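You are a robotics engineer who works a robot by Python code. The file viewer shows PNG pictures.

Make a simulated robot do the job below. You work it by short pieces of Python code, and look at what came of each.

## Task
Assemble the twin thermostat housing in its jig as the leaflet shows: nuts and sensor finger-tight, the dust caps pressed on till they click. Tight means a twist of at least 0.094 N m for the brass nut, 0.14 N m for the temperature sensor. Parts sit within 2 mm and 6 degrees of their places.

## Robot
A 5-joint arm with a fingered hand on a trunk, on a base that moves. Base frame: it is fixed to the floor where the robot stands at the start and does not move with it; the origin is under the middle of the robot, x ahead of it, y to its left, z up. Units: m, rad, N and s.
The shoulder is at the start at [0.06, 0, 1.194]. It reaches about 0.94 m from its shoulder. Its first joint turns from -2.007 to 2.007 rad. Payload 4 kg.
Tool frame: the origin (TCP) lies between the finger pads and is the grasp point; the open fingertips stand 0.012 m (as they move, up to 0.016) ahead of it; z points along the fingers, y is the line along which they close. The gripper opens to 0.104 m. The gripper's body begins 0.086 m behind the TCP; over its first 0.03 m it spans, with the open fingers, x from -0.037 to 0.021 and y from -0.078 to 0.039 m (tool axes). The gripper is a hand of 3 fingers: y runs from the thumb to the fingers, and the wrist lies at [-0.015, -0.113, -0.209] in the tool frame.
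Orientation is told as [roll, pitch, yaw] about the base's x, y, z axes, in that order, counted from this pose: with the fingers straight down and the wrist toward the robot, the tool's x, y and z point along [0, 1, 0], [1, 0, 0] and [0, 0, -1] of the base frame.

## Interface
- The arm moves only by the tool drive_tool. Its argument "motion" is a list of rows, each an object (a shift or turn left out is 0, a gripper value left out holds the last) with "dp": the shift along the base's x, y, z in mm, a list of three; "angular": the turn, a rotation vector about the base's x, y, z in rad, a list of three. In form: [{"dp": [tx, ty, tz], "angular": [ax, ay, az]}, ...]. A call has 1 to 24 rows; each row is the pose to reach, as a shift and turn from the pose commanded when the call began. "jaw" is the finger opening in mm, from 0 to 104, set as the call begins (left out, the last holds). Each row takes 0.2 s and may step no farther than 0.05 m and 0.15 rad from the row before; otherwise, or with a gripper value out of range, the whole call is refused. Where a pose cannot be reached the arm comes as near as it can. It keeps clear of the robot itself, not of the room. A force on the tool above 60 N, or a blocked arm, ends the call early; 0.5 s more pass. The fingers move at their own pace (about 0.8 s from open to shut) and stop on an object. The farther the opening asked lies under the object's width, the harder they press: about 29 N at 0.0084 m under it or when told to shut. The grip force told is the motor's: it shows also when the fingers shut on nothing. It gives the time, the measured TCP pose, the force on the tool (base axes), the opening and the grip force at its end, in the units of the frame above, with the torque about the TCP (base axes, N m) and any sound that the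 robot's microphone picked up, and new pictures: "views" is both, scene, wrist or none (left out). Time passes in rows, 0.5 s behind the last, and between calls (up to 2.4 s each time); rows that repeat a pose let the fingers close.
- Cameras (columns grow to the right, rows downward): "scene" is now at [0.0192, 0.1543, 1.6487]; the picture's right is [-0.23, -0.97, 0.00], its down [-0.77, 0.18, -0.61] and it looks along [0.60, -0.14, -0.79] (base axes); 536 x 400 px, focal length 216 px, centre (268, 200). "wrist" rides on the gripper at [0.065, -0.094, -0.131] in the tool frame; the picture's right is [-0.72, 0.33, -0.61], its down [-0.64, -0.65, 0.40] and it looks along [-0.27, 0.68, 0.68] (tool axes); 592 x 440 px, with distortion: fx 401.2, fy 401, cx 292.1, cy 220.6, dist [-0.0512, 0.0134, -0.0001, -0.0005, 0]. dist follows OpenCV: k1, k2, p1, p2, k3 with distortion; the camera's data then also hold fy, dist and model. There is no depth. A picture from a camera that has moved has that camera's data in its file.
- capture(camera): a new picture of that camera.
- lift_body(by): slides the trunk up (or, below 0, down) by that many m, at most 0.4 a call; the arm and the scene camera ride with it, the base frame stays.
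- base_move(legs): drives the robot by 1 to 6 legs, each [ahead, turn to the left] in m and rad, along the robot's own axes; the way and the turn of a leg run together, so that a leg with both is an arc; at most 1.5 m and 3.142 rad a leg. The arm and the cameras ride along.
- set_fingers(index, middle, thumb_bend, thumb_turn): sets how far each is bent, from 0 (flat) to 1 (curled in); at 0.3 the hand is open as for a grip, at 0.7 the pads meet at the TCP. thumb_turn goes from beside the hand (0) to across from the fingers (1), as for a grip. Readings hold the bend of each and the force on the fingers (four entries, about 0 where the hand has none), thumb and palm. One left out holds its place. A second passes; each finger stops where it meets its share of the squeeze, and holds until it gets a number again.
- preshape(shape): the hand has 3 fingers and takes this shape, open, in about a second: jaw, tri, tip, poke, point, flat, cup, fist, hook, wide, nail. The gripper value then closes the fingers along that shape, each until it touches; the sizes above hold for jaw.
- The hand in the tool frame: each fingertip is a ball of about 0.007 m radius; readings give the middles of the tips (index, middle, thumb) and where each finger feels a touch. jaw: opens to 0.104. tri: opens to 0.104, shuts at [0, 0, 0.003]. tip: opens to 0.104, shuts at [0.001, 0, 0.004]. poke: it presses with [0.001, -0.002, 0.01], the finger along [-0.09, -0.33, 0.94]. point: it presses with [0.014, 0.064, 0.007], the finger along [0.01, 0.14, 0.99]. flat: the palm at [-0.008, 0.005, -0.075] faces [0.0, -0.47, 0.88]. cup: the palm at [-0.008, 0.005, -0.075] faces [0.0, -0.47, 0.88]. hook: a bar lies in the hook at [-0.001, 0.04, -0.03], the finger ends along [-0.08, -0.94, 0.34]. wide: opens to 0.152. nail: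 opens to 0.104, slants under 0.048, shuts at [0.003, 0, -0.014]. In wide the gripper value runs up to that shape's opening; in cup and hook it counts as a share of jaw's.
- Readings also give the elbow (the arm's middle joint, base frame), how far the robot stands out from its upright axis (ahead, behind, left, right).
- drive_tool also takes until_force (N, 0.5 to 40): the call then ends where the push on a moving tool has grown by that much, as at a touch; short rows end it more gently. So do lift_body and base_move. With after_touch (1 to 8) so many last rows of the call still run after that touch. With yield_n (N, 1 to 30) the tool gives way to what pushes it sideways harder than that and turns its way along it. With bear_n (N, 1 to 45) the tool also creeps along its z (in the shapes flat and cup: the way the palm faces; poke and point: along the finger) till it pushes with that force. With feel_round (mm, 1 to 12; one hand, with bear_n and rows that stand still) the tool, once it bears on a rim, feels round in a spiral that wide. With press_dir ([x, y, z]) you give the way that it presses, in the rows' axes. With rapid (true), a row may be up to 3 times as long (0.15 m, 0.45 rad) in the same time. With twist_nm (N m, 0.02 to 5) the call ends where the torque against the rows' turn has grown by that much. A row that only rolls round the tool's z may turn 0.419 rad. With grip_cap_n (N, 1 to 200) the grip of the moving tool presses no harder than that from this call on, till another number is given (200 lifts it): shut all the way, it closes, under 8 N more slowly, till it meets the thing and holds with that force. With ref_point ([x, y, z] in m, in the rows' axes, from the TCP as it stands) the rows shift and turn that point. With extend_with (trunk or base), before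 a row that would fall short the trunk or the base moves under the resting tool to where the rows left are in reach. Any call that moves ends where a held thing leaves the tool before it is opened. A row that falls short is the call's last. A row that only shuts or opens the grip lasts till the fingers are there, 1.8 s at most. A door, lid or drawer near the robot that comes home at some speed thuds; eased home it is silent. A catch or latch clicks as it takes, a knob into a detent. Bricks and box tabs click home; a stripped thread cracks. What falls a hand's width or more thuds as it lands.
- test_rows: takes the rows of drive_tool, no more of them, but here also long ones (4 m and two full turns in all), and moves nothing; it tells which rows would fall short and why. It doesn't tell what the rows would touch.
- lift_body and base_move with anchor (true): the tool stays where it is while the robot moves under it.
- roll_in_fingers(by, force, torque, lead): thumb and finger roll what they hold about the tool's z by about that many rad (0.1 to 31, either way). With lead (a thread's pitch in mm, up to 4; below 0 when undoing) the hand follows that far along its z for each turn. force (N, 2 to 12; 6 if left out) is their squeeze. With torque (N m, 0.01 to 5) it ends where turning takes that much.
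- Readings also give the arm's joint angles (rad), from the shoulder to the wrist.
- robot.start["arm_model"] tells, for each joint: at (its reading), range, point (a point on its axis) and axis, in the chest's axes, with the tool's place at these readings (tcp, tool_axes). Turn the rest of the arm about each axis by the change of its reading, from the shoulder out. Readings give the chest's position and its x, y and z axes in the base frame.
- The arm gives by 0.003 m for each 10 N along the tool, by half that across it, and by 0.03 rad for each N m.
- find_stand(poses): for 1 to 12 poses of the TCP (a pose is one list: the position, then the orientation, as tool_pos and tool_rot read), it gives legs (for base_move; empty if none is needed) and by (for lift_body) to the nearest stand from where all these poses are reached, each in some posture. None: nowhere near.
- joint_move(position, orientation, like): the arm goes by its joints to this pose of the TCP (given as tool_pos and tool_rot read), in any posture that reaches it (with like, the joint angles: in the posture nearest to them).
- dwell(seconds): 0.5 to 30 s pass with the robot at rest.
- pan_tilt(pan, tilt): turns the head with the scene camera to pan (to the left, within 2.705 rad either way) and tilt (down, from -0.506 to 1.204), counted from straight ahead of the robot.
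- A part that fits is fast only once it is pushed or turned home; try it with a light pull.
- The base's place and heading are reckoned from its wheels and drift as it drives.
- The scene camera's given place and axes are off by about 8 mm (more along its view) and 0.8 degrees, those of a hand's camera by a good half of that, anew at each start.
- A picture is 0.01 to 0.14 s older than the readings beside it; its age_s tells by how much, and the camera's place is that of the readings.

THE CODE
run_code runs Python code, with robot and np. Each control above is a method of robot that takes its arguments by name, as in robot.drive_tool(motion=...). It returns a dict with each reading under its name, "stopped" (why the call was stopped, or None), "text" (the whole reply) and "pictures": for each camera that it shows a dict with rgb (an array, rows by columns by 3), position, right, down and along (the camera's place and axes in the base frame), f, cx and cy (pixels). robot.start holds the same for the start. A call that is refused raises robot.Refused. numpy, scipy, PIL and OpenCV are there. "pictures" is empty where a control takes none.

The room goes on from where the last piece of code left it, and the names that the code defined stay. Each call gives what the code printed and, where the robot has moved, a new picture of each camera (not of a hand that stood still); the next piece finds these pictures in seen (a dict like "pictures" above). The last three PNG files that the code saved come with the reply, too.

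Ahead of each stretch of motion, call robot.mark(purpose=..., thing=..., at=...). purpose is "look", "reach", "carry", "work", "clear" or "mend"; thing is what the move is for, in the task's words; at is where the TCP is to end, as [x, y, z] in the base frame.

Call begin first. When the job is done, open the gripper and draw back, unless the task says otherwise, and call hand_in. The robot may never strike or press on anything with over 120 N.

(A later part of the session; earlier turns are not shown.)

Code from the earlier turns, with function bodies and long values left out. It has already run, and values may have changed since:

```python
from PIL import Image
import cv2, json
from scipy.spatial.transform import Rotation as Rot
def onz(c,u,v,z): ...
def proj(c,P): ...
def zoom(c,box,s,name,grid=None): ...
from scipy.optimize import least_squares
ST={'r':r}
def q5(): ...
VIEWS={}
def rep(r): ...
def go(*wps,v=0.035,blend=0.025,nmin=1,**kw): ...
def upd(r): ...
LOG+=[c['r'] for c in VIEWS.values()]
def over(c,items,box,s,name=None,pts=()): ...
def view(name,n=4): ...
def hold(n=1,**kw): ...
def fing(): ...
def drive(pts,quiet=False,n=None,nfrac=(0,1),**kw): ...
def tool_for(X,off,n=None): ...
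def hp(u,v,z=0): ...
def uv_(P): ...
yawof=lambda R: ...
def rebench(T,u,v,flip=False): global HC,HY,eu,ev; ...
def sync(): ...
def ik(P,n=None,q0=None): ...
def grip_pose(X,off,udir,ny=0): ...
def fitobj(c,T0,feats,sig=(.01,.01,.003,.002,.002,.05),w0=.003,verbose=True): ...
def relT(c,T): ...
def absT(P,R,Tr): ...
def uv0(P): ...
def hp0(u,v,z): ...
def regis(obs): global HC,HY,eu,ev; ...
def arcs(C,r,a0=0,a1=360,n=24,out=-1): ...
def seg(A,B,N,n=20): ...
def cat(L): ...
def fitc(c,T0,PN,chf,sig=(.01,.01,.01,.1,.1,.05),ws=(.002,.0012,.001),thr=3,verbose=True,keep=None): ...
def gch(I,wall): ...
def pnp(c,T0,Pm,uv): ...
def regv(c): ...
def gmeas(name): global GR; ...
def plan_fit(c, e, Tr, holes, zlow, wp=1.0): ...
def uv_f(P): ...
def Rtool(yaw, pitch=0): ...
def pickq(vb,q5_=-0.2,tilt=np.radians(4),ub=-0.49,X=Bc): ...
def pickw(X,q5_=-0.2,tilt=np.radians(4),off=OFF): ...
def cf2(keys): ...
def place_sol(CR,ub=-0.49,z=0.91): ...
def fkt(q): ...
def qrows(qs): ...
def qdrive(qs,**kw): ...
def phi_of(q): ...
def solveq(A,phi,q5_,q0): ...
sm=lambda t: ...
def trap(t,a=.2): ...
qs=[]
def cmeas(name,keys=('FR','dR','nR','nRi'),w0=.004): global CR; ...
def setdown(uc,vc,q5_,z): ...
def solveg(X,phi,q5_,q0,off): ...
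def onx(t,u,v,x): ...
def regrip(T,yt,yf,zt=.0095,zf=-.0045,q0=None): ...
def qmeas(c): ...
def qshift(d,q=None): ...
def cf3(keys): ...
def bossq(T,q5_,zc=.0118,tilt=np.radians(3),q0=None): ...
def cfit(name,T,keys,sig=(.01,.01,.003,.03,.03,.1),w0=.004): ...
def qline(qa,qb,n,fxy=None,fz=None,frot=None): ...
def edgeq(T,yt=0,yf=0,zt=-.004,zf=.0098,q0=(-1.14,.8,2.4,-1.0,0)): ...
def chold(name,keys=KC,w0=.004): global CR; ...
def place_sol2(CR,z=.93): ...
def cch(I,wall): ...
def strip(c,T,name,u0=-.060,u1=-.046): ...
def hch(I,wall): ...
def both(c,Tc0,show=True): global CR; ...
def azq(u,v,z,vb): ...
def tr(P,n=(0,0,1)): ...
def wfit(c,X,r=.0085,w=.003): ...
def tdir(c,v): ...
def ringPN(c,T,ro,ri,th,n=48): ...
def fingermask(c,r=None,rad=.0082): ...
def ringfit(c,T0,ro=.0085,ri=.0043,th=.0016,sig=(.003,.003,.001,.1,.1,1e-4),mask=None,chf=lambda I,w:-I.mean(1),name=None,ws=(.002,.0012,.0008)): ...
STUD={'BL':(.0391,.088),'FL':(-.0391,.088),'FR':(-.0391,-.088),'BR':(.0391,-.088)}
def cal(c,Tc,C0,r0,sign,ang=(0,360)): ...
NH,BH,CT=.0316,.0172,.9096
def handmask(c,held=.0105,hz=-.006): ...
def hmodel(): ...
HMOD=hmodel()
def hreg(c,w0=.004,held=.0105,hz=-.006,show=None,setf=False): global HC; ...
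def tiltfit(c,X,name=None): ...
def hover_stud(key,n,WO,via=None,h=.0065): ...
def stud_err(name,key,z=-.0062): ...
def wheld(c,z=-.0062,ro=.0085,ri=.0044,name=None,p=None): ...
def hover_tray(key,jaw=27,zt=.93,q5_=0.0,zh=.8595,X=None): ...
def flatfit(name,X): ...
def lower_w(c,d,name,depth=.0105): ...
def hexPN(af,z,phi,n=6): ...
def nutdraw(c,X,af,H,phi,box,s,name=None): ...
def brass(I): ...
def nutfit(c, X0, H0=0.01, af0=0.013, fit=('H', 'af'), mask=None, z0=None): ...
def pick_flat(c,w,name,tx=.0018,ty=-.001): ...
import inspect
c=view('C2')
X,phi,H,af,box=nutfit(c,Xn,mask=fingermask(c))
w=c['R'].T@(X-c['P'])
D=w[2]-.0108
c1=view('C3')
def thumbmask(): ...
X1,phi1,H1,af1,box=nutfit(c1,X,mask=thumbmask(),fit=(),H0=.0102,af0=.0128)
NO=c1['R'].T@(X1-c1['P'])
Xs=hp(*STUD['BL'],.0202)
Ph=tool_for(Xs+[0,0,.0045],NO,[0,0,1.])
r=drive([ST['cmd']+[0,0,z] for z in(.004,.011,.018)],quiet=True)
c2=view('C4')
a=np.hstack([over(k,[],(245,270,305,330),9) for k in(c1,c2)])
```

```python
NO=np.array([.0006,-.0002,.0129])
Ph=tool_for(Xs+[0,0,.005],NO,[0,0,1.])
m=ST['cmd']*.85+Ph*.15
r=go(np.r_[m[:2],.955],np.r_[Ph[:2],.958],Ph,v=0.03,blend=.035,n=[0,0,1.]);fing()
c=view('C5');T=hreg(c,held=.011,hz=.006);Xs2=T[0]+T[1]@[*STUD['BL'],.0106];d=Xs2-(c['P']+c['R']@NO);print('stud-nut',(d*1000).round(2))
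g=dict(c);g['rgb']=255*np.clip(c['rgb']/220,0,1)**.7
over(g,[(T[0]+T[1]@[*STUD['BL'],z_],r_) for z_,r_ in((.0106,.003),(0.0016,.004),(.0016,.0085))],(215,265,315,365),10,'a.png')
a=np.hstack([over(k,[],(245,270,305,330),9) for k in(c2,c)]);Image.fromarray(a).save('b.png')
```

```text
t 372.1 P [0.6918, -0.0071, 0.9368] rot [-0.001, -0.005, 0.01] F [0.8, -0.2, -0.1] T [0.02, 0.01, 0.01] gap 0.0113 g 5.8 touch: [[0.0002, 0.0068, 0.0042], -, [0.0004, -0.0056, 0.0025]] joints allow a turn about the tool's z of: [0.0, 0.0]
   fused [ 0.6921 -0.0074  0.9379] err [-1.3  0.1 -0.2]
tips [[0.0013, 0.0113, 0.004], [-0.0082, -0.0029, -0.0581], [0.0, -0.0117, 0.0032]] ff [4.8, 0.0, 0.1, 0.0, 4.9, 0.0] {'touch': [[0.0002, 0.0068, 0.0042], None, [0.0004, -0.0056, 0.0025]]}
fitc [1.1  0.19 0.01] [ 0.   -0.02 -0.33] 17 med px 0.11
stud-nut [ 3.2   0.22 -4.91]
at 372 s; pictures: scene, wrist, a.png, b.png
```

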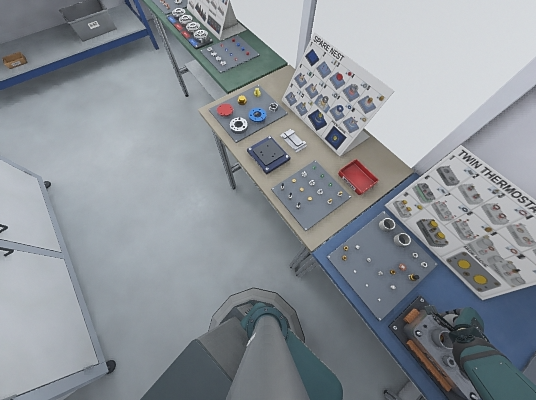

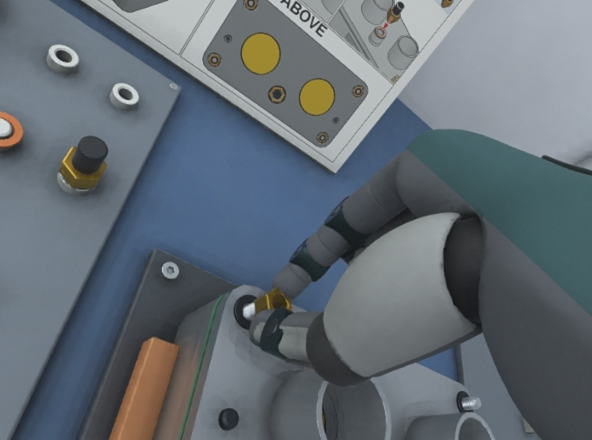

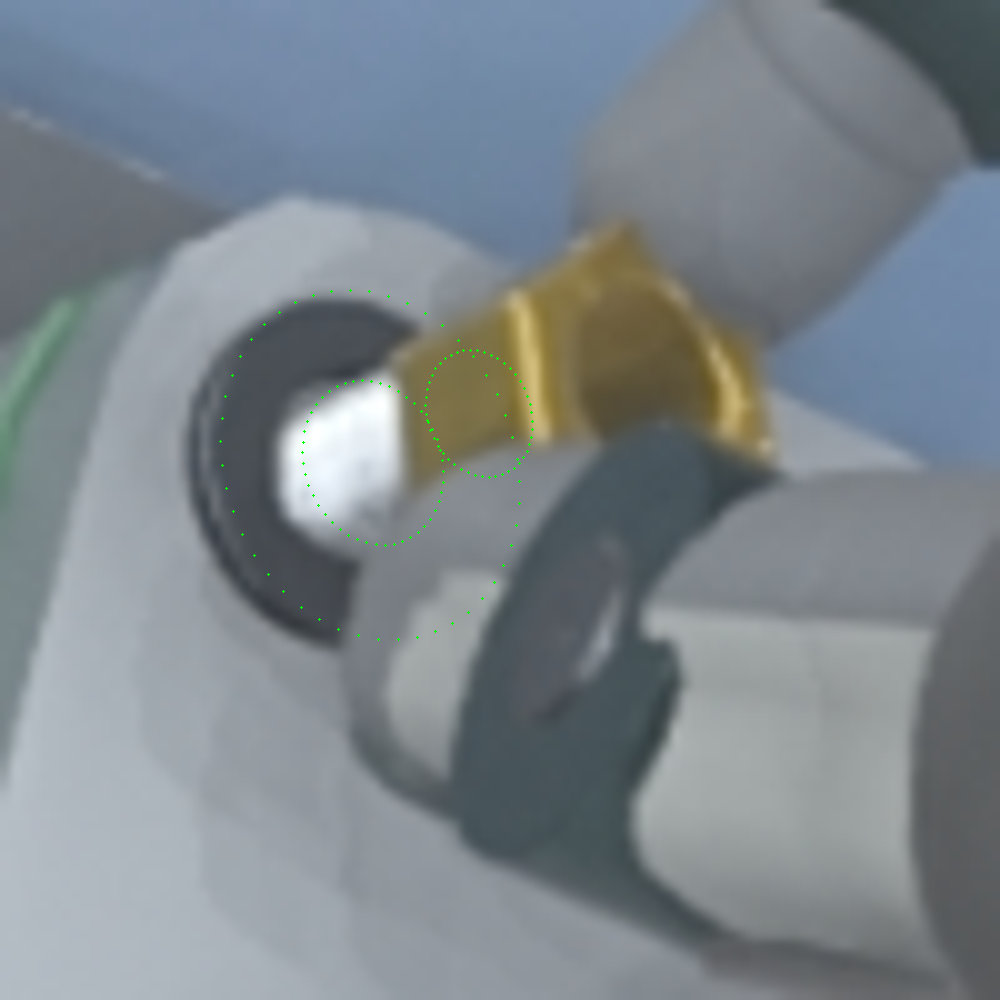

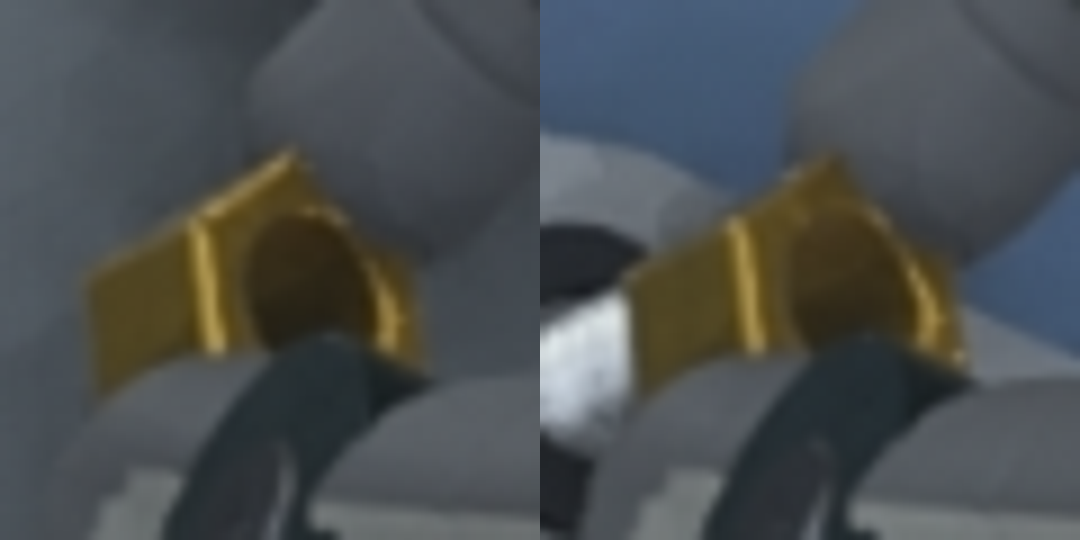

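```python
m_=handmask(c,.011,.006)
T=hreg(c,held=.011,hz=.006,show=(130,230,520,440))
kp=lambda p:not m_[int(round(p[1])),int(round(p[0]))]
for key in('BL','BR'):
    T0=(hp(*STUD[key],.0096+.0008),np.eye(3))
    PN=ringPN(c,T0,.0085,.0043,.0016);sel=np.linalg.norm(PN[0][:,:2],axis=1)>.007
    Tw,E=fitc(c,T0,(PN[0][sel],PN[1][sel]),lambda I,w:-I.mean(1),sig=(.004,.004,1e-5,1e-4,1e-4,1e-4),ws=(.003,.002,.0012,.0008),thr=2,keep=kp if key=='BL' else None)
    print(key,uv_(Tw[0]),STUD[key],(Tw[0]-(c['P']+c['R']@NO))*1000)
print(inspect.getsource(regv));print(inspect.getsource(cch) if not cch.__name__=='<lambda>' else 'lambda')
print(len(HMOD[0]))
```

```text
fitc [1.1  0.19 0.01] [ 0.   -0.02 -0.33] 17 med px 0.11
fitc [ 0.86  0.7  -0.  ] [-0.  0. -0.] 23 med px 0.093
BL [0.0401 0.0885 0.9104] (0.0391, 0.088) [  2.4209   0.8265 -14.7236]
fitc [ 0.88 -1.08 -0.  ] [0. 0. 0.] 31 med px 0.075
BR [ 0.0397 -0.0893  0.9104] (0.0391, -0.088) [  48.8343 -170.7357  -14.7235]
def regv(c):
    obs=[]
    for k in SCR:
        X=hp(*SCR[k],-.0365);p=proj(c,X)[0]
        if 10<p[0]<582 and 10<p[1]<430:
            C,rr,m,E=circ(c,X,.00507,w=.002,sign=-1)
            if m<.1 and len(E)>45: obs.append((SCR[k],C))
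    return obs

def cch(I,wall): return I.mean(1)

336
at 372 s; pictures: a.png
```

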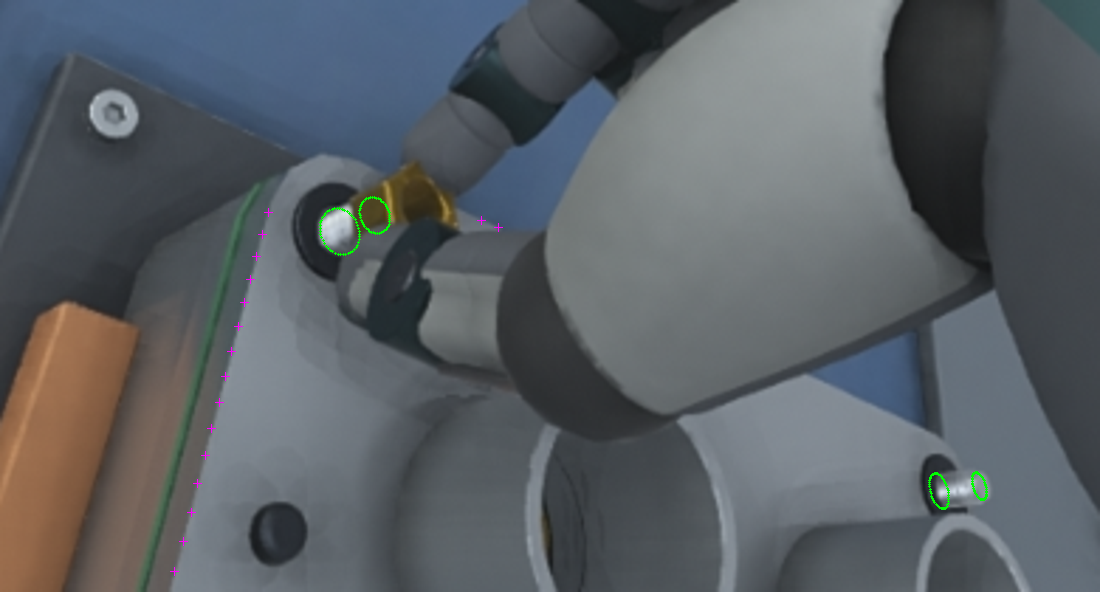

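```python
def wfit(c,key,NO,show=True):
    m_=handmask(c,.0085,.009);kp=lambda p:not m_[int(round(p[1])),int(round(p[0]))]
    T0=(hp(*STUD[key],.0096+.0008),np.eye(3))
    PN=ringPN(c,T0,.0085,.0043,.0016);sel=np.linalg.norm(PN[0][:,:2],axis=1)>.007
    Tw,E=fitc(c,T0,(PN[0][sel],PN[1][sel]),lambda I,w:-I.mean(1),sig=(.004,.004,1e-5,1e-4,1e-4,1e-4),ws=(.003,.002,.0012,.0008),thr=2,keep=kp)
    d=np.r_[Tw[0][:2],.9202]-(c['P']+c['R']@NO);print(key,uv_(Tw[0]),'stud-nut',(d*1000).round(2))
    if show:
        g=dict(c);g['rgb']=255*np.clip(c['rgb']/220,0,1)**.7
        over(g,[(np.r_[Tw[0][:2],CT+z_],r_) for z_,r_ in((.0106,.003),(0.0016,.004),(.0016,.0085))]+[(c['P']+c['R']@NO,.004,(255,0,0))],(220,265,310,355),10,'a.png',pts=E)
    return d
a=ST['cmd']+[.0022,.0009,0]
r=drive([a+[0,0,-.0015],a+[0,0,-.003]],quiet=True);rep(r)
c=view('C6');d=wfit(c,'BL',NO)
```

```text
t 372.8 P [0.6944, -0.0058, 0.9333] rot [-0.001, -0.005, 0.011] F [-0.9, 0.2, 0.3] T [-0.02, -0.03, 0.0] gap 0.0113 g 5.4 touch: [[-0.0001, 0.0074, 0.0046], -, [0.0016, -0.0062, 0.0032]] joints allow a turn about the tool's z of: [0.0, 0.0]
fitc [ 0.7   1.07 -0.  ] [-0.  0. -0.] 22 med px 0.1
BL [0.0401 0.0888 0.9104] stud-nut [-0.35  0.38 -1.79]
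at 373 s; pictures: scene, wrist, a.png
```

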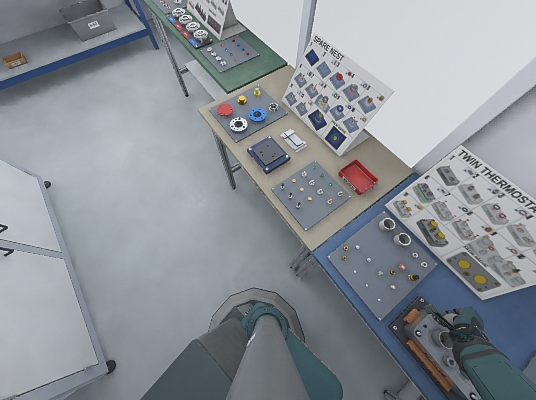

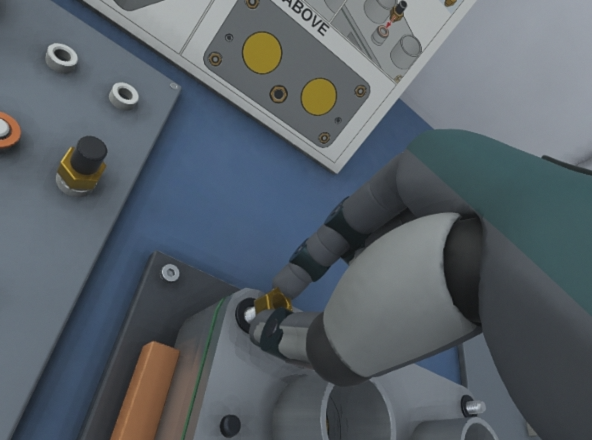

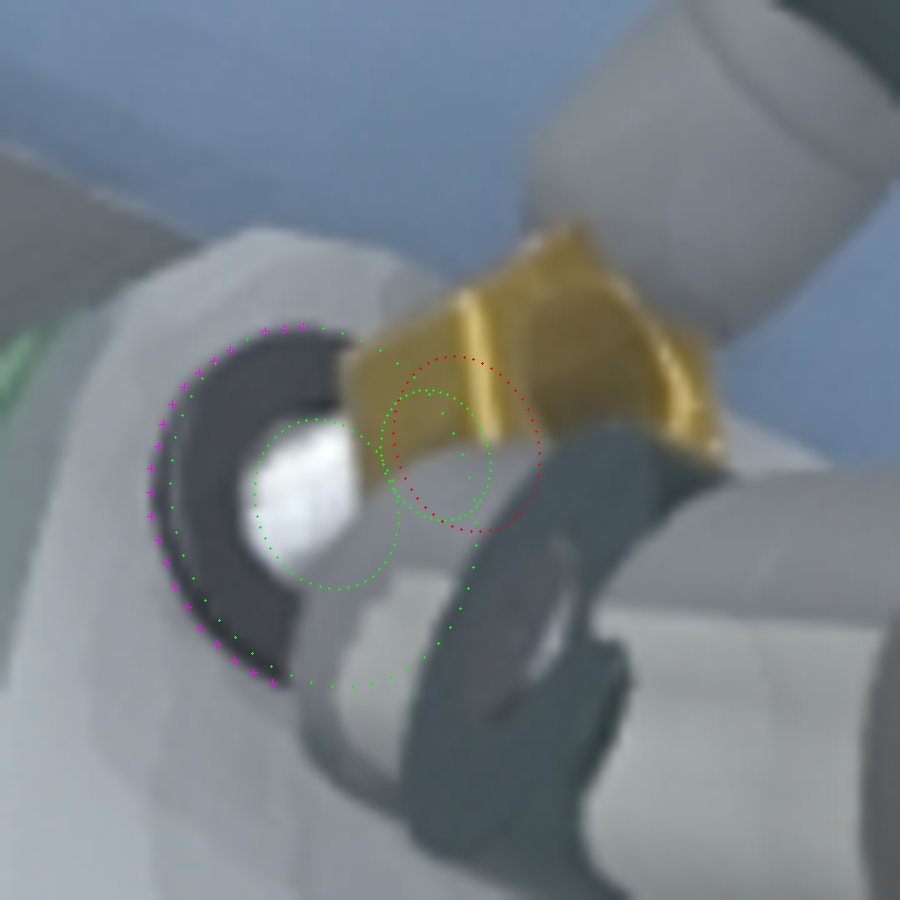

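```python
a=ST['cmd']+[-.0003,.0005,0]
r=drive([a+[0,0,-z] for z in(.0008,.002,.0032,.0044,.0056,.007)],until_force=2.5,quiet=True);rep(r);fing()
c=view('C7');d=wfit(c,'BL',NO)
a=np.hstack([over(k,[],(235,270,305,340),8) for k in(VIEWS['C6'],c)]);Image.fromarray(a).save('b.png')
```

```text
t 374.3 P [0.6935, -0.0071, 0.9275] rot [0.0, -0.005, 0.013] F [-0.6, -1.0, 1.8] T [0.0, 0.0, -0.01] gap 0.0109 g 5.9 touch: [[0.0013, 0.0059, 0.0032], -, [0.0008, -0.0084, 0.0023]] joints allow a turn about the tool's z of: [0.0, 0.0]
tips [[0.0009, 0.01, 0.0035], [-0.0078, -0.0032, -0.0593], [0.0002, -0.0109, 0.0014]] ff [4.3, 0.0, 0.0, 0.0, 4.4, 0.0] {'touch': [[0.0013, 0.0059, 0.0032], None, [0.0008, -0.0084, 0.0023]]}
fitc [ 0.03  0.88 -0.  ] [-0.  0. -0.] 17 med px 0.08
BL [0.0394 0.0888 0.9104] stud-nut [-1.09  0.61  4.69]
at 374 s; pictures: scene, wrist, a.png, b.png
```

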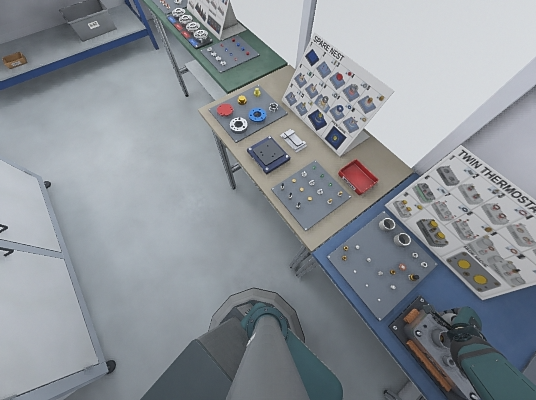

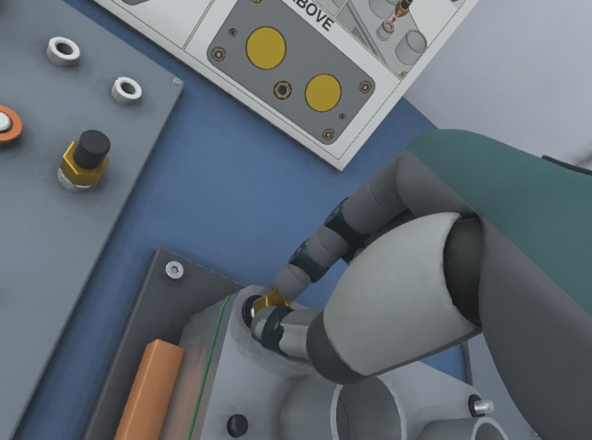

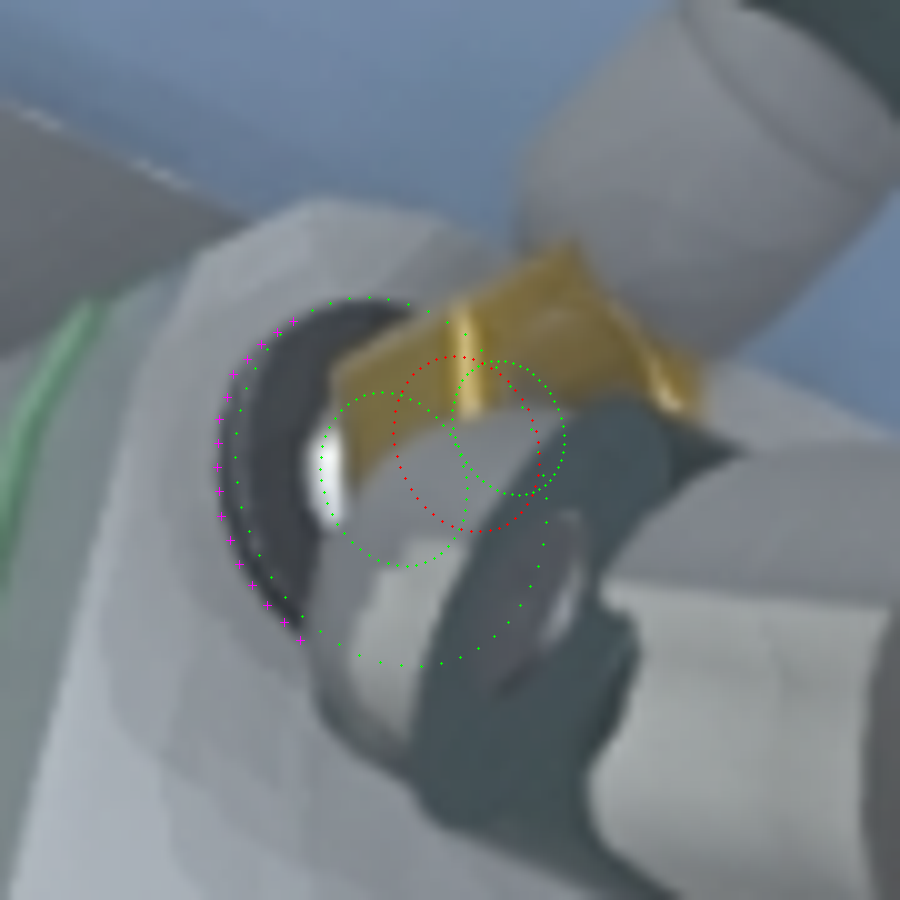

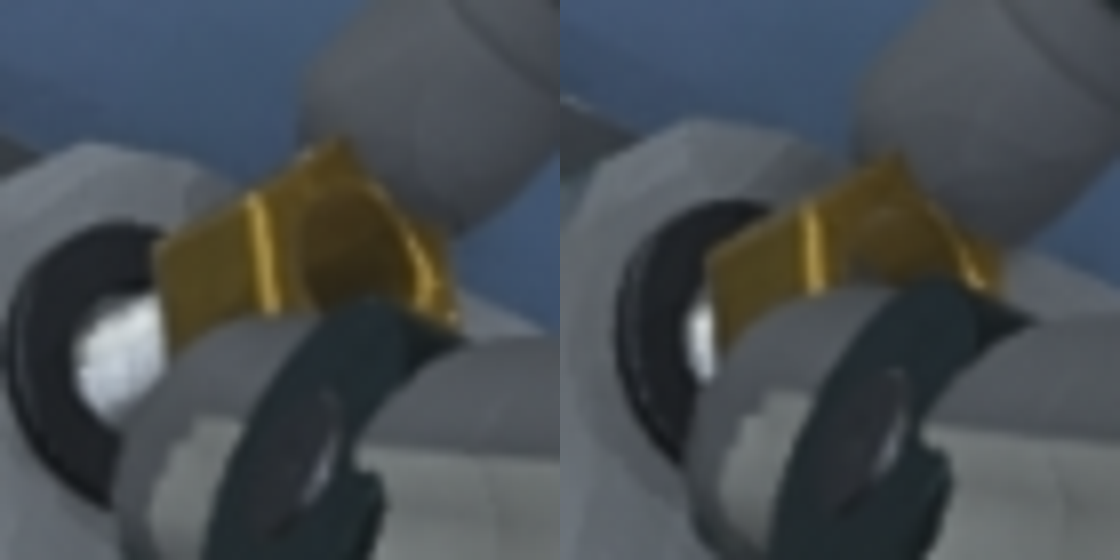

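```python
a=ST['cmd']+[-.0003,.0003,0]
robot.mark(purpose='work',thing='brass nut',at=(a+[0,0,-.006]).tolist())
r=drive([a,a+[0,0,-.0005],a+[0,0,-.0018]],jaw=19,quiet=True);rep(r);fing()
c=view('C8');d=wfit(c,'BL',NO)
Xw=np.r_[(c['P']+c['R']@NO+d)[:2],.9155]
nutdraw(c,Xw,.0128,.0102,0.0,(235,265,305,335),12,'b.png');
```

```text
t 375.9 P [0.6925, -0.0054, 0.9257] rot [0.002, -0.006, 0.012] F [0.6, -0.1, 0.3] T [-0.02, -0.01, 0.04] gap 0.0203 g 0.1 joints allow a turn about the tool's z of: [0.0, 0.0]
tips [[-0.0002, 0.0169, 0.0036], [-0.0092, -0.0038, -0.0495], [-0.0002, -0.0164, 0.0027]] ff [0.0, 0.1, 0.1, 0.0, 0.1, 0.1] {}
fitc [ 0.11  0.95 -0.  ] [-0.  0. -0.] 11 med px 0.109
BL [0.0395 0.0889 0.9104] stud-nut [ 0.04 -0.55  6.89]
at 376 s; pictures: scene, wrist, a.png, b.png
```

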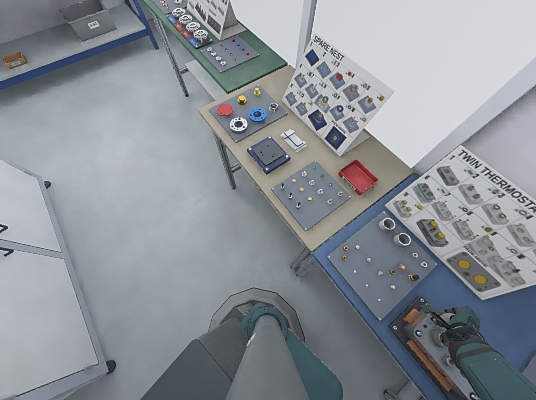

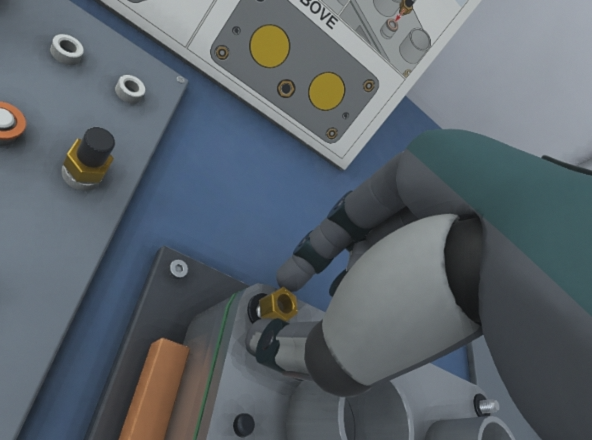

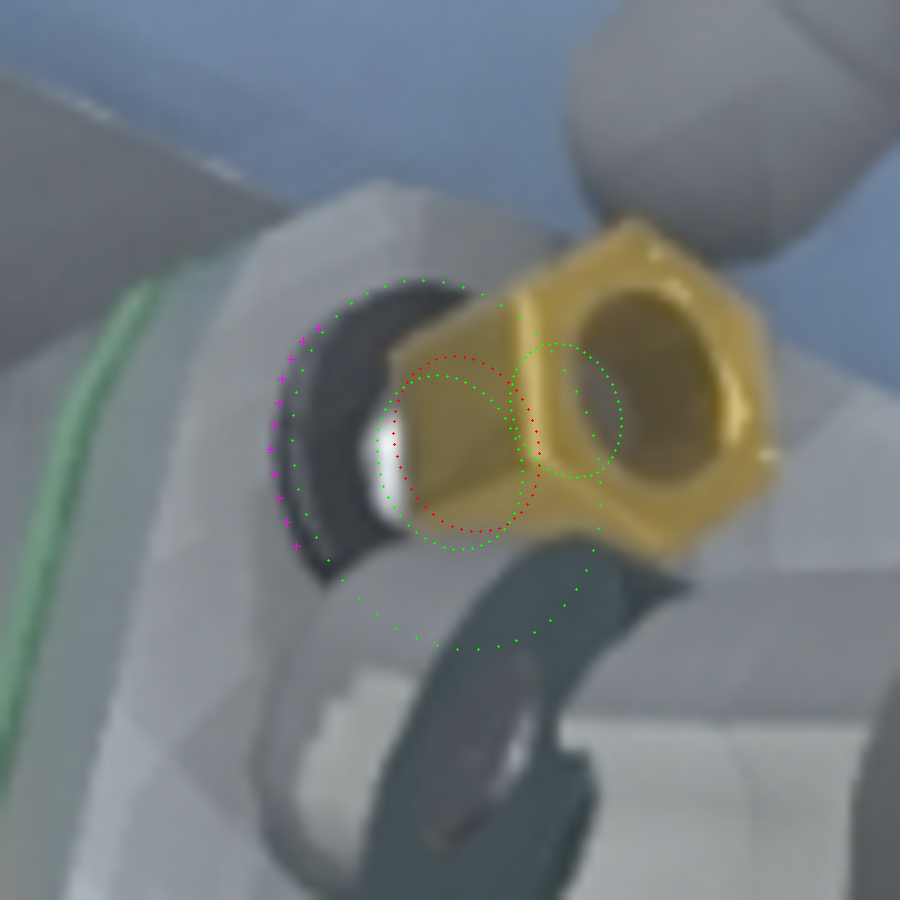

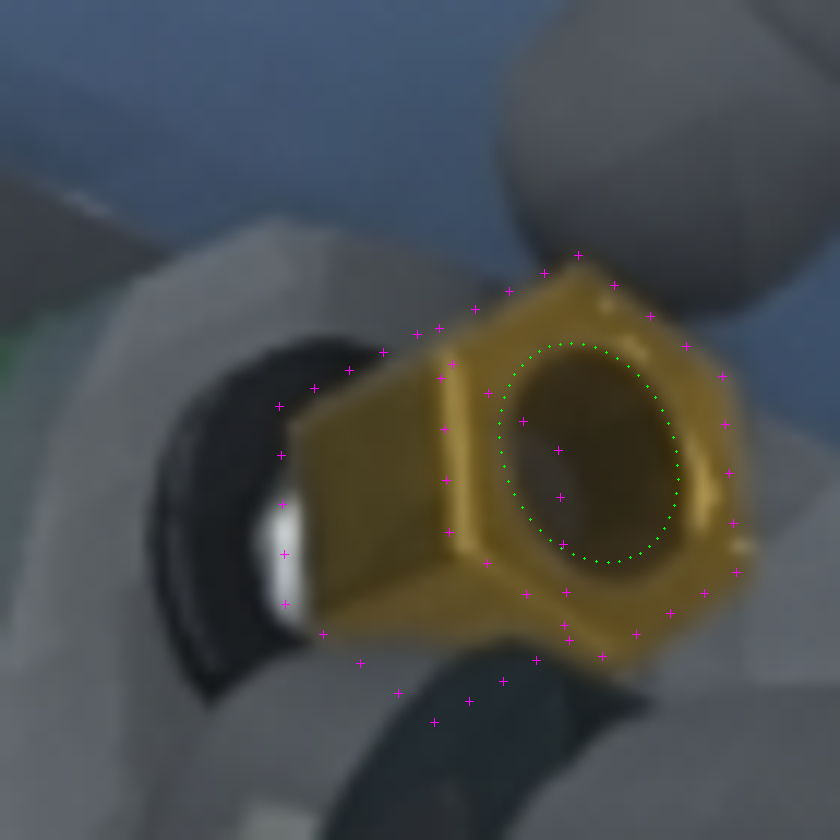

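```python
r=upd(robot.roll_in_fingers(by=12.5,force=8,torque=0.125,lead=1.0));rep(r);fing();sync()
c=view('C9');d=wfit(c,'BL',NO)
```

```text
t 410.4 P [0.6936, -0.0056, 0.9246] rot [0.002, -0.006, 0.012] F [0.3, -0.5, 0.4] T [0.02, -0.01, 0.01] gap 0.0121 g 0.1 mean force: [0.46, -0.2, 0.45] fingers rolled: 12.636 strokes: 16
tips [[0.006, 0.0135, 0.0045], [-0.0097, -0.0029, -0.0519], [-0.0048, -0.0163, 0.0025]] ff [0.1, 0.0, 0.0, 0.0, 0.1, 0.1] {}
fitc [ 0.26  0.76 -0.  ] [-0. -0.  0.] 9 med px 0.011
BL [0.0395 0.0887 0.9104] stud-nut [-0.37 -0.93  8.71]
at 410 s; pictures: scene, wrist, a.png
```

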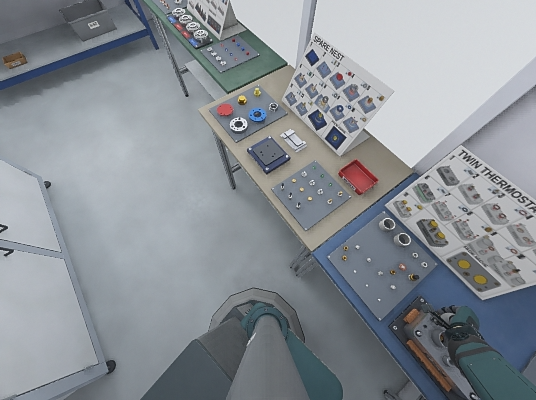

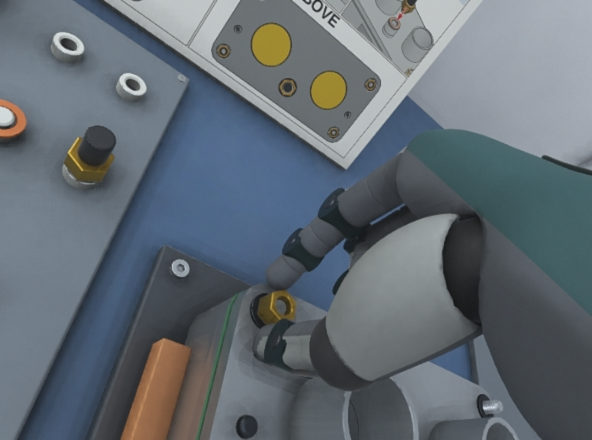

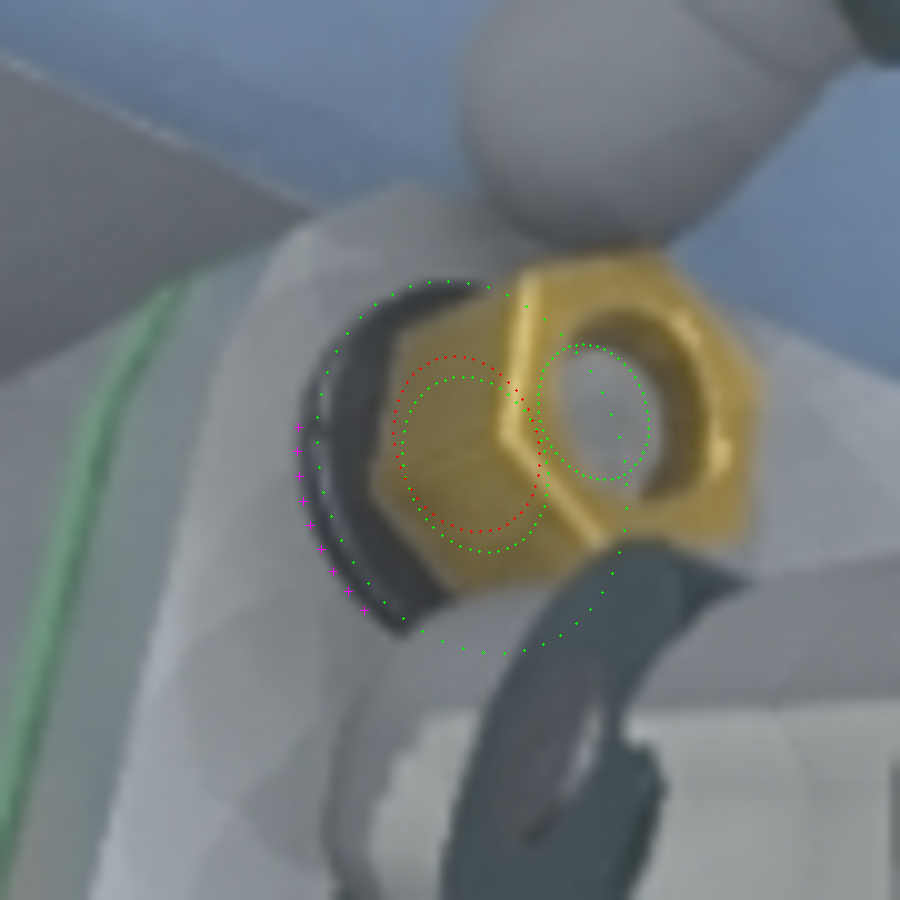

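```python
def nutz(c,key,p):
    # p: pixel of hole centre at the nut's top
    A=hp(STUD[key][0]+.0004,STUD[key][1]+.0008,0);zs=np.linspace(.915,.932,171);uv=proj(c,np.c_[np.tile(A[:2],(171,1)),zs]);e=np.linalg.norm(uv-p,axis=1);return zs[e.argmin()],e.min()
print(nutz(VIEWS['C8'],'BL',(284.5,303.2)),nutz(c,'BL',(283.3,305.3)))
print(r['text'])
```

```text
(np.float64(0.9258000000000001), np.float64(1.2244070719250129)) (np.float64(0.9231), np.float64(1.561688453413641))
clock: 410.4
tool_pos: [0.6936, -0.0056, 0.9246]
tool_rot: [0.002, -0.006, 0.012]
contact_force: [0.3, -0.5, 0.4]
mean force: [0.46, -0.2, 0.45]
ft_torque: [0.02, -0.01, 0.01]
finger_gap: 0.0121
grasp_force: 0.1
shape: tip
bend: [0.64, 0.96, 0.66, 1.0]
finger forces: [0.1, 0.0, 0.0, 0.0, 0.1, 0.1]
fingertips: [[0.006, 0.0135, 0.0045], [-0.0097, -0.0029, -0.0519], [-0.0048, -0.0163, 0.0025]]
joint angles: [-1.103, 0.723, 0.0, 1.911, 0.0, -0.143, 0.002]
elbow: [0.3753, -0.0245, 1.4243]
trunk travel left (down, up): [-0.707, 0.283]
robot x, y, heading: [0.0937, 0.0266, -1.089]
stands out: [0.344, 0.286, 0.561, 0.326]
chest position: [0.094, 0.0246, 1.1936]
chest axes: [[0.463, -0.8864, 0.0], [0.8864, 0.463, -0.0002], [0.0002, 0.0001, 1.0]]
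head pan, tilt: [2.299, 1.148]
fingers rolled: 12.636
strokes: 16
at 410 s; pictures: none, as the robot has not moved
```

```python
r=upd(robot.roll_in_fingers(by=16,force=12,torque=0.125,lead=1.0));rep(r);fing();sync()
c=view('C10');d=wfit(c,'BL',NO)
```

```text
t 451.3 P [0.6948, -0.0061, 0.9217] rot [0.002, -0.007, 0.012] F [0.3, 1.1, 2.7] T [-0.01, -0.07, 0.03] gap 0.0085 g 8.8 mean force: [0.28, 0.47, 4.28] touch: [[0.0007, 0.007, 0.0061], -, [0.0007, -0.0089, 0.0033]] fingers rolled: 13.107 strokes: 17 stopped: the wrist has no room to roll
tips [[0.0016, 0.0102, 0.003], [-0.008, -0.0019, -0.0588], [-0.0009, -0.0142, 0.0038]] ff [10.7, 0.0, 0.1, 0.1, 8.9, 0.0] {'touch': [[0.0007, 0.007, 0.0061], None, [0.0007, -0.0089, 0.0033]]}
Traceback (most recent call last):
  File "code211", line 2, in <module>
    c=view('C10');d=wfit(c,'BL',NO)
                    ~~~~^^^^^^^^^^^
  File "code206", line 5, in wfit
    Tw,E=fitc(c,T0,(PN[0][sel],PN[1][sel]),lambda I,w:-I.mean(1),sig=(.004,.004,1e-5,1e-4,1e-4,1e-4),ws=(.003,.002,.0012,.0008),thr=2,keep=kp)
         ~~~~^^^^^^^^^^^^^^^^^^^^^^^^^^^^^^^^^^^^^^^^^^^^^^^^^^^^^^^^^^^^^^^^^^^^^^^^^^^^^^^^^^^^^^^^^^^^^^^^^^^^^^^^^^^^^^^^^^^^^^^^^^^^^^^^^
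  File "code105", line 23, in fitc
    s=least_squares(f,x,x_scale=[.001]*3+[.01]*3);x=s.x
  File "code105", line 21, in f
    o=((proj(camin(c,mk(x)),Pm[idx])-E)*nn[idx]).sum(1)/.25
        ~~~~~~~~~~~~~~~~~~~~~~~~~~~~^~
ValueError: operands could not be broadcast together with shapes (0,2) (0,)
at 451 s; pictures: scene, wrist
```

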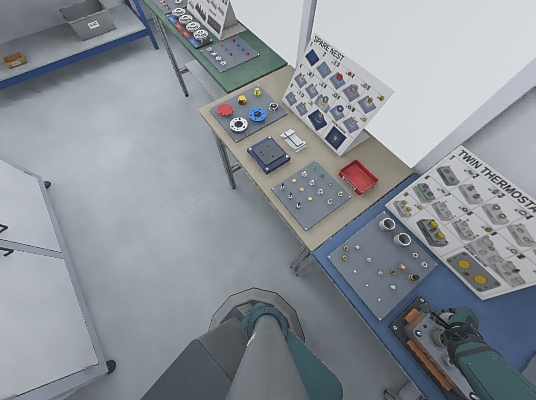

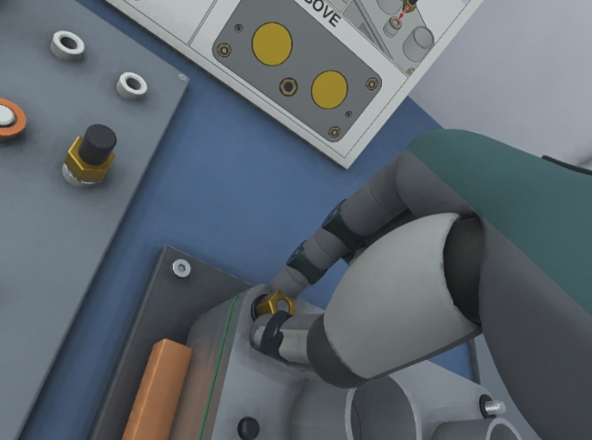

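```python
g=dict(c);g['rgb']=255*np.clip(c['rgb']/220,0,1)**.7
over(g,[],(235,265,315,345),11,'a.png')
rr=robot.capture(camera='wrist');print({k:v for k,v in rr.items() if k!='pictures'})
print(r['text'])
```

```text
{'stopped': None, 'text': 'taken', 'taken': ''}
clock: 451.3
tool_pos: [0.6948, -0.0061, 0.9217]
tool_rot: [0.002, -0.007, 0.012]
contact_force: [0.3, 1.1, 2.7]
mean force: [0.28, 0.47, 4.28]
ft_torque: [-0.01, -0.07, 0.03]
finger_gap: 0.0085
grasp_force: 8.8
shape: tip
bend: [0.67, 1.0, 0.65, 1.0]
finger forces: [10.7, 0.0, 0.1, 0.1, 8.9, 0.0]
fingertips: [[0.0016, 0.0102, 0.003], [-0.008, -0.0019, -0.0588], [-0.0009, -0.0142, 0.0038]]
touch: [[0.0007, 0.007, 0.0061], -, [0.0007, -0.0089, 0.0033]]
joint angles: [-1.103, 0.728, 0.0, 1.909, 0.0, -0.148, 0.002]
elbow: [0.3749, -0.024, 1.4216]
trunk travel left (down, up): [-0.707, 0.283]
robot x, y, heading: [0.0936, 0.0266, -1.089]
stands out: [0.344, 0.286, 0.561, 0.326]
chest position: [0.0938, 0.0247, 1.1936]
chest axes: [[0.463, -0.8864, 0.0002], [0.8864, 0.463, -0.0001], [0.0001, 0.0002, 1.0]]
head pan, tilt: [2.299, 1.148]
fingers rolled: 13.107
strokes: 17
stopped: the wrist has no room to roll
at 451 s; pictures: a.png
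```

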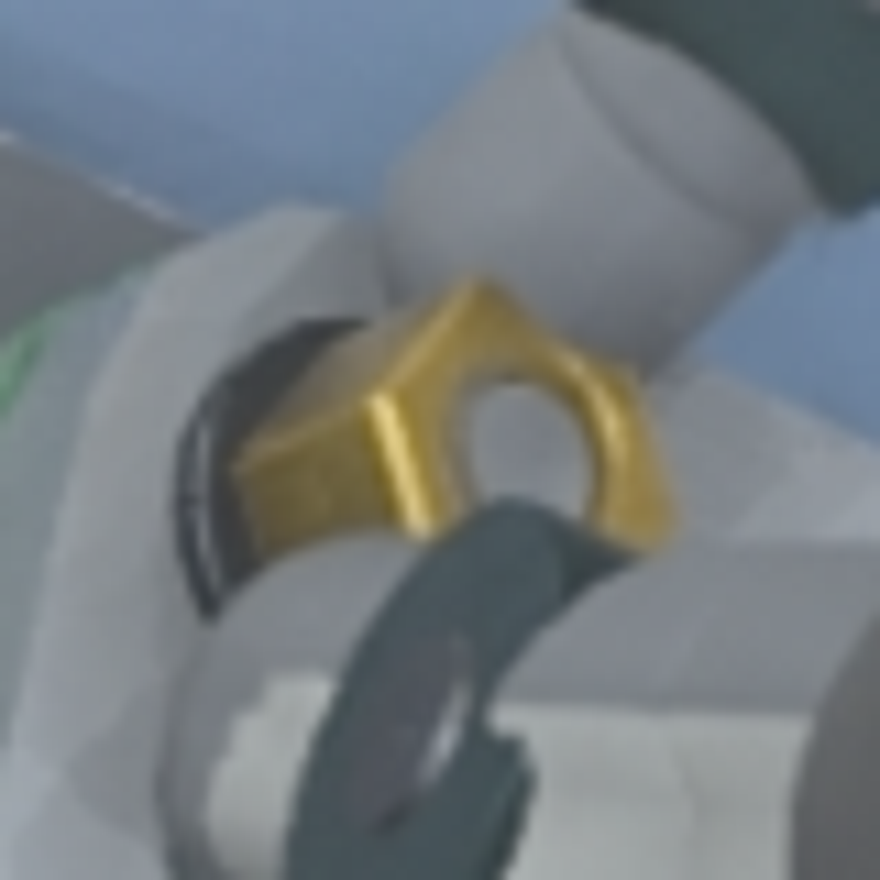

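```python
Tz=np.array([l['ft_torque'] for l in LOG if abs(l['grasp_force'])<.3 and np.linalg.norm(l['contact_force'])<1.5]);print('torque noise',Tz.mean(0).round(4),Tz.std(0).round(4),len(Tz))
def twist(dq,n,off=(.0005,-.001,.0045),dz=0.,pre=0,**kw):
    q=ik(ST['cmd'])[0];p,R=fkt(q);off=np.array(off);X=p+R@off+[0,0,dz];ph=phi_of(q);qs=[];q0=q
    for s in [0]*pre+list(np.linspace(0,dq,n+1)[1:]):
        q=solveg(X,ph,q0[4]+s,q,off);qs.append(q)
    return qs
qs=twist(.36,12,dz=.001,pre=2)
for q in qs[::4]:
    p,R=fkt(q);print(q.round(3),p.round(4),np.degrees(Rot.from_matrix(R@fkt(qs[0])[1].T).as_rotvec()).round(1))
```

```text
Traceback (most recent call last):
  File "code213", line 1, in <module>
    Tz=np.array([l['ft_torque'] for l in LOG if abs(l['grasp_force'])<.3 and np.linalg.norm(l['contact_force'])<1.5]);print('torque noise',Tz.mean(0).round(4),Tz.std(0).round(4),len(Tz))
                                                    ~^^^^^^^^^^^^^^^
KeyError: 'grasp_force'
at 451 s; pictures: none, as the robot has not moved
```

```python
Tz=np.array([l['ft_torque'] for l in LOG if abs(l.get('grasp_force',9))<.3 and 'ft_torque' in l and np.linalg.norm(l['contact_force'])<1.5]);print('torque noise',Tz.mean(0).round(4),Tz.std(0).round(4),len(Tz),Tz[-20:].mean(0))
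def twist(dq,n,off=(.0005,-.001,.0045),dz=0.,pre=0,**kw):
    q=ik(ST['cmd'])[0];p,R=fkt(q);off=np.array(off);X=p+R@off+[0,0,dz];ph=phi_of(q);qs=[];q0=q
    for s in [0]*pre+list(np.linspace(0,dq,n+1)[1:]):
        q=solveg(X,ph,q0[4]+s,q,off);qs.append(q)
    return qs
qs=twist(.36,12,dz=.001,pre=2)
for q in qs[::4]:
    p,R=fkt(q);print(q.round(3),p.round(4),np.degrees(Rot.from_matrix(R@fkt(qs[0])[1].T).as_rotvec()).round(1))
print(robot.start.keys())
```

```text
torque noise [-0.0007 -0.0016 -0.0008] [0.0219 0.0237 0.0219] 90 [-0.001   0.003   0.0075]
[-1.103  0.726  1.909 -0.147  0.002] [ 0.6948 -0.0059  0.9231] [0. 0. 0.]
[-1.097  0.726  1.914 -0.151  0.092] [ 0.6948 -0.0062  0.9231] [ 3.1  0.  -4.4]
[-1.09   0.726  1.921 -0.159  0.212] [ 0.6947 -0.0066  0.923 ] [  7.3   0.  -10.3]
[-1.083  0.727  1.93  -0.168  0.332] [ 0.6945 -0.007   0.9229] [ 11.5   0.  -16.1]
dict_keys(['stopped', 'text', 'clock', 'tool_pos', 'tool_rot', 'contact_force', 'ft_torque', 'finger_gap', 'grasp_force', 'shape', 'bend', 'finger forces', 'fingertips', 'joint angles', 'elbow', 'trunk travel left (down, up)', 'robot x, y, heading', 'stands out', 'chest position', 'chest axes', 'head pan, tilt', 'pictures', 'arm_model'])
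at 451 s; pictures: none, as the robot has not moved
```

```python
def qtw(qs,**kw):
    r=upd(robot.drive_tool(motion=qrows(qs),**kw));rep(r);fing();sync();print('   q',q5());return r
r=qtw(qs,jaw=0,grip_cap_n=22,twist_nm=0.125)
c3=view('C11')
a=np.hstack([over(k,[],(240,265,310,335),8) for k in(c,c3)]);Image.fromarray(a).save('a.png')
```

```text
t 454.6 P [0.6937, -0.0081, 0.9224] rot [0.217, 0.02, -0.291] F [1.3, -1.5, -0.7] T [-0.03, -0.01, 0.08] gap 0.0068 g 22.3 touch: [[0.0011, 0.0047, 0.0038], -, [-0.0012, -0.0086, 0.003]] joints allow a turn about the tool's z of: [0.0, 0.0]
tips [[0.0021, 0.0093, 0.0043], [-0.008, -0.0019, -0.0588], [-0.0013, -0.0126, 0.0023]] ff [22.2, 0.0, 0.0, 0.0, 20.6, 0.1] {'touch': [[0.0011, 0.0047, 0.0038], None, [-0.0012, -0.0086, 0.003]]}
   q [-1.082  0.726  1.936 -0.176  0.36 ]
at 455 s; pictures: scene, wrist, a.png
```

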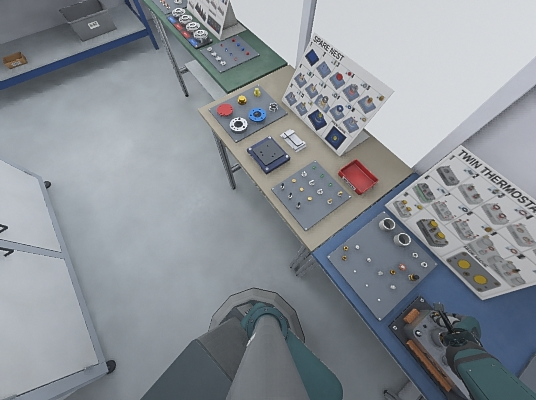

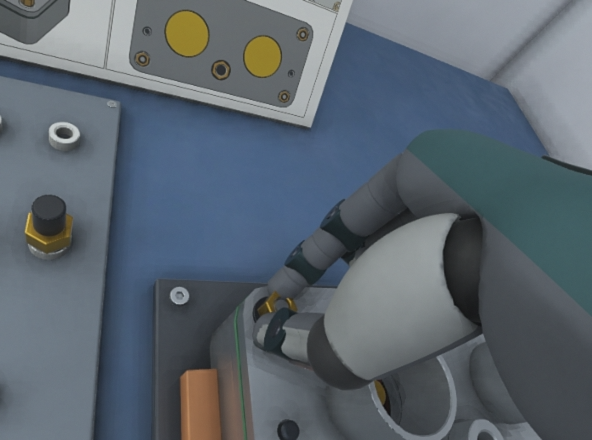

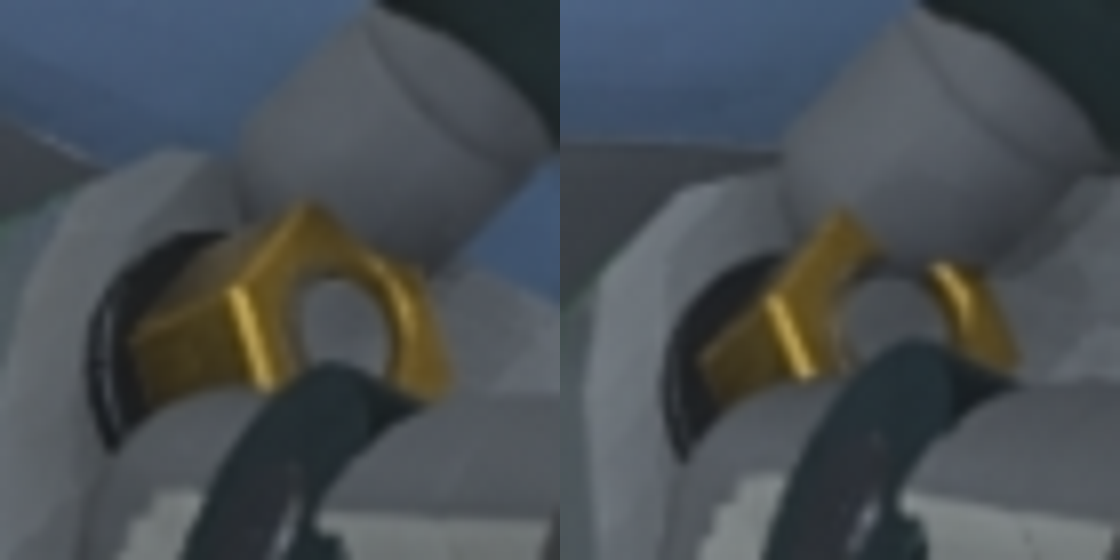

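```python
def hexang(c,px,z=.9212):
    P=np.array([onz(c,*p,z) for p in px])[:,:2]
    def f(x):
        o=[]
        for p in P:
            V=x[:2]+x[3]*np.stack([np.cos(x[2]+np.arange(6)*np.pi/3),np.sin(x[2]+np.arange(6)*np.pi/3)],1);dd=V-p;o+=list(dd[np.linalg.norm(dd,axis=1).argmin()])
        return o
    C=hp(*STUD[KEY],0)[:2];b=min((least_squares(f,[*C,a0,.0073]) for a0 in(0,.35,.7)),key=lambda s:s.cost);return b.x[:2].round(4),(np.degrees(b.x[2])%60).round(1),b.x[3].round(4),np.abs(b.fun).max().round(4)
KEY='BL'
print(hexang(c,[(278.0,289.5),(268.6,300.4),(291.8,298),(296.3,312.2)]),hexang(c3,[(274.8,290.4),(265.5,301.1),(297,309.8),(292.6,298.3)]))
def tq(n=3):
    o=[]
    for i in range(n):
        r=upd(robot.dwell(seconds=.5));o.append(r['ft_torque'])
    print('torques',o,'mean',np.mean(o,0).round(3),[l for l in r['text'].split('\n') if 'mean' in l]);return np.mean(o,0)
tq(3)
```

```text
(array([ 0.693, -0.007]), np.float64(45.0), np.float64(0.0075), np.float64(0.0005)) (array([ 0.6922, -0.0069]), np.float64(27.9), np.float64(0.0074), np.float64(0.0009))
torques [[-0.03, -0.05, 0.07], [-0.03, -0.08, 0.07], [-0.01, -0.03, 0.06]] mean [-0.023 -0.053  0.067] ['mean force: [-0.79, -1.46, -0.14]']
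at 456 s; pictures: scene, wrist
```

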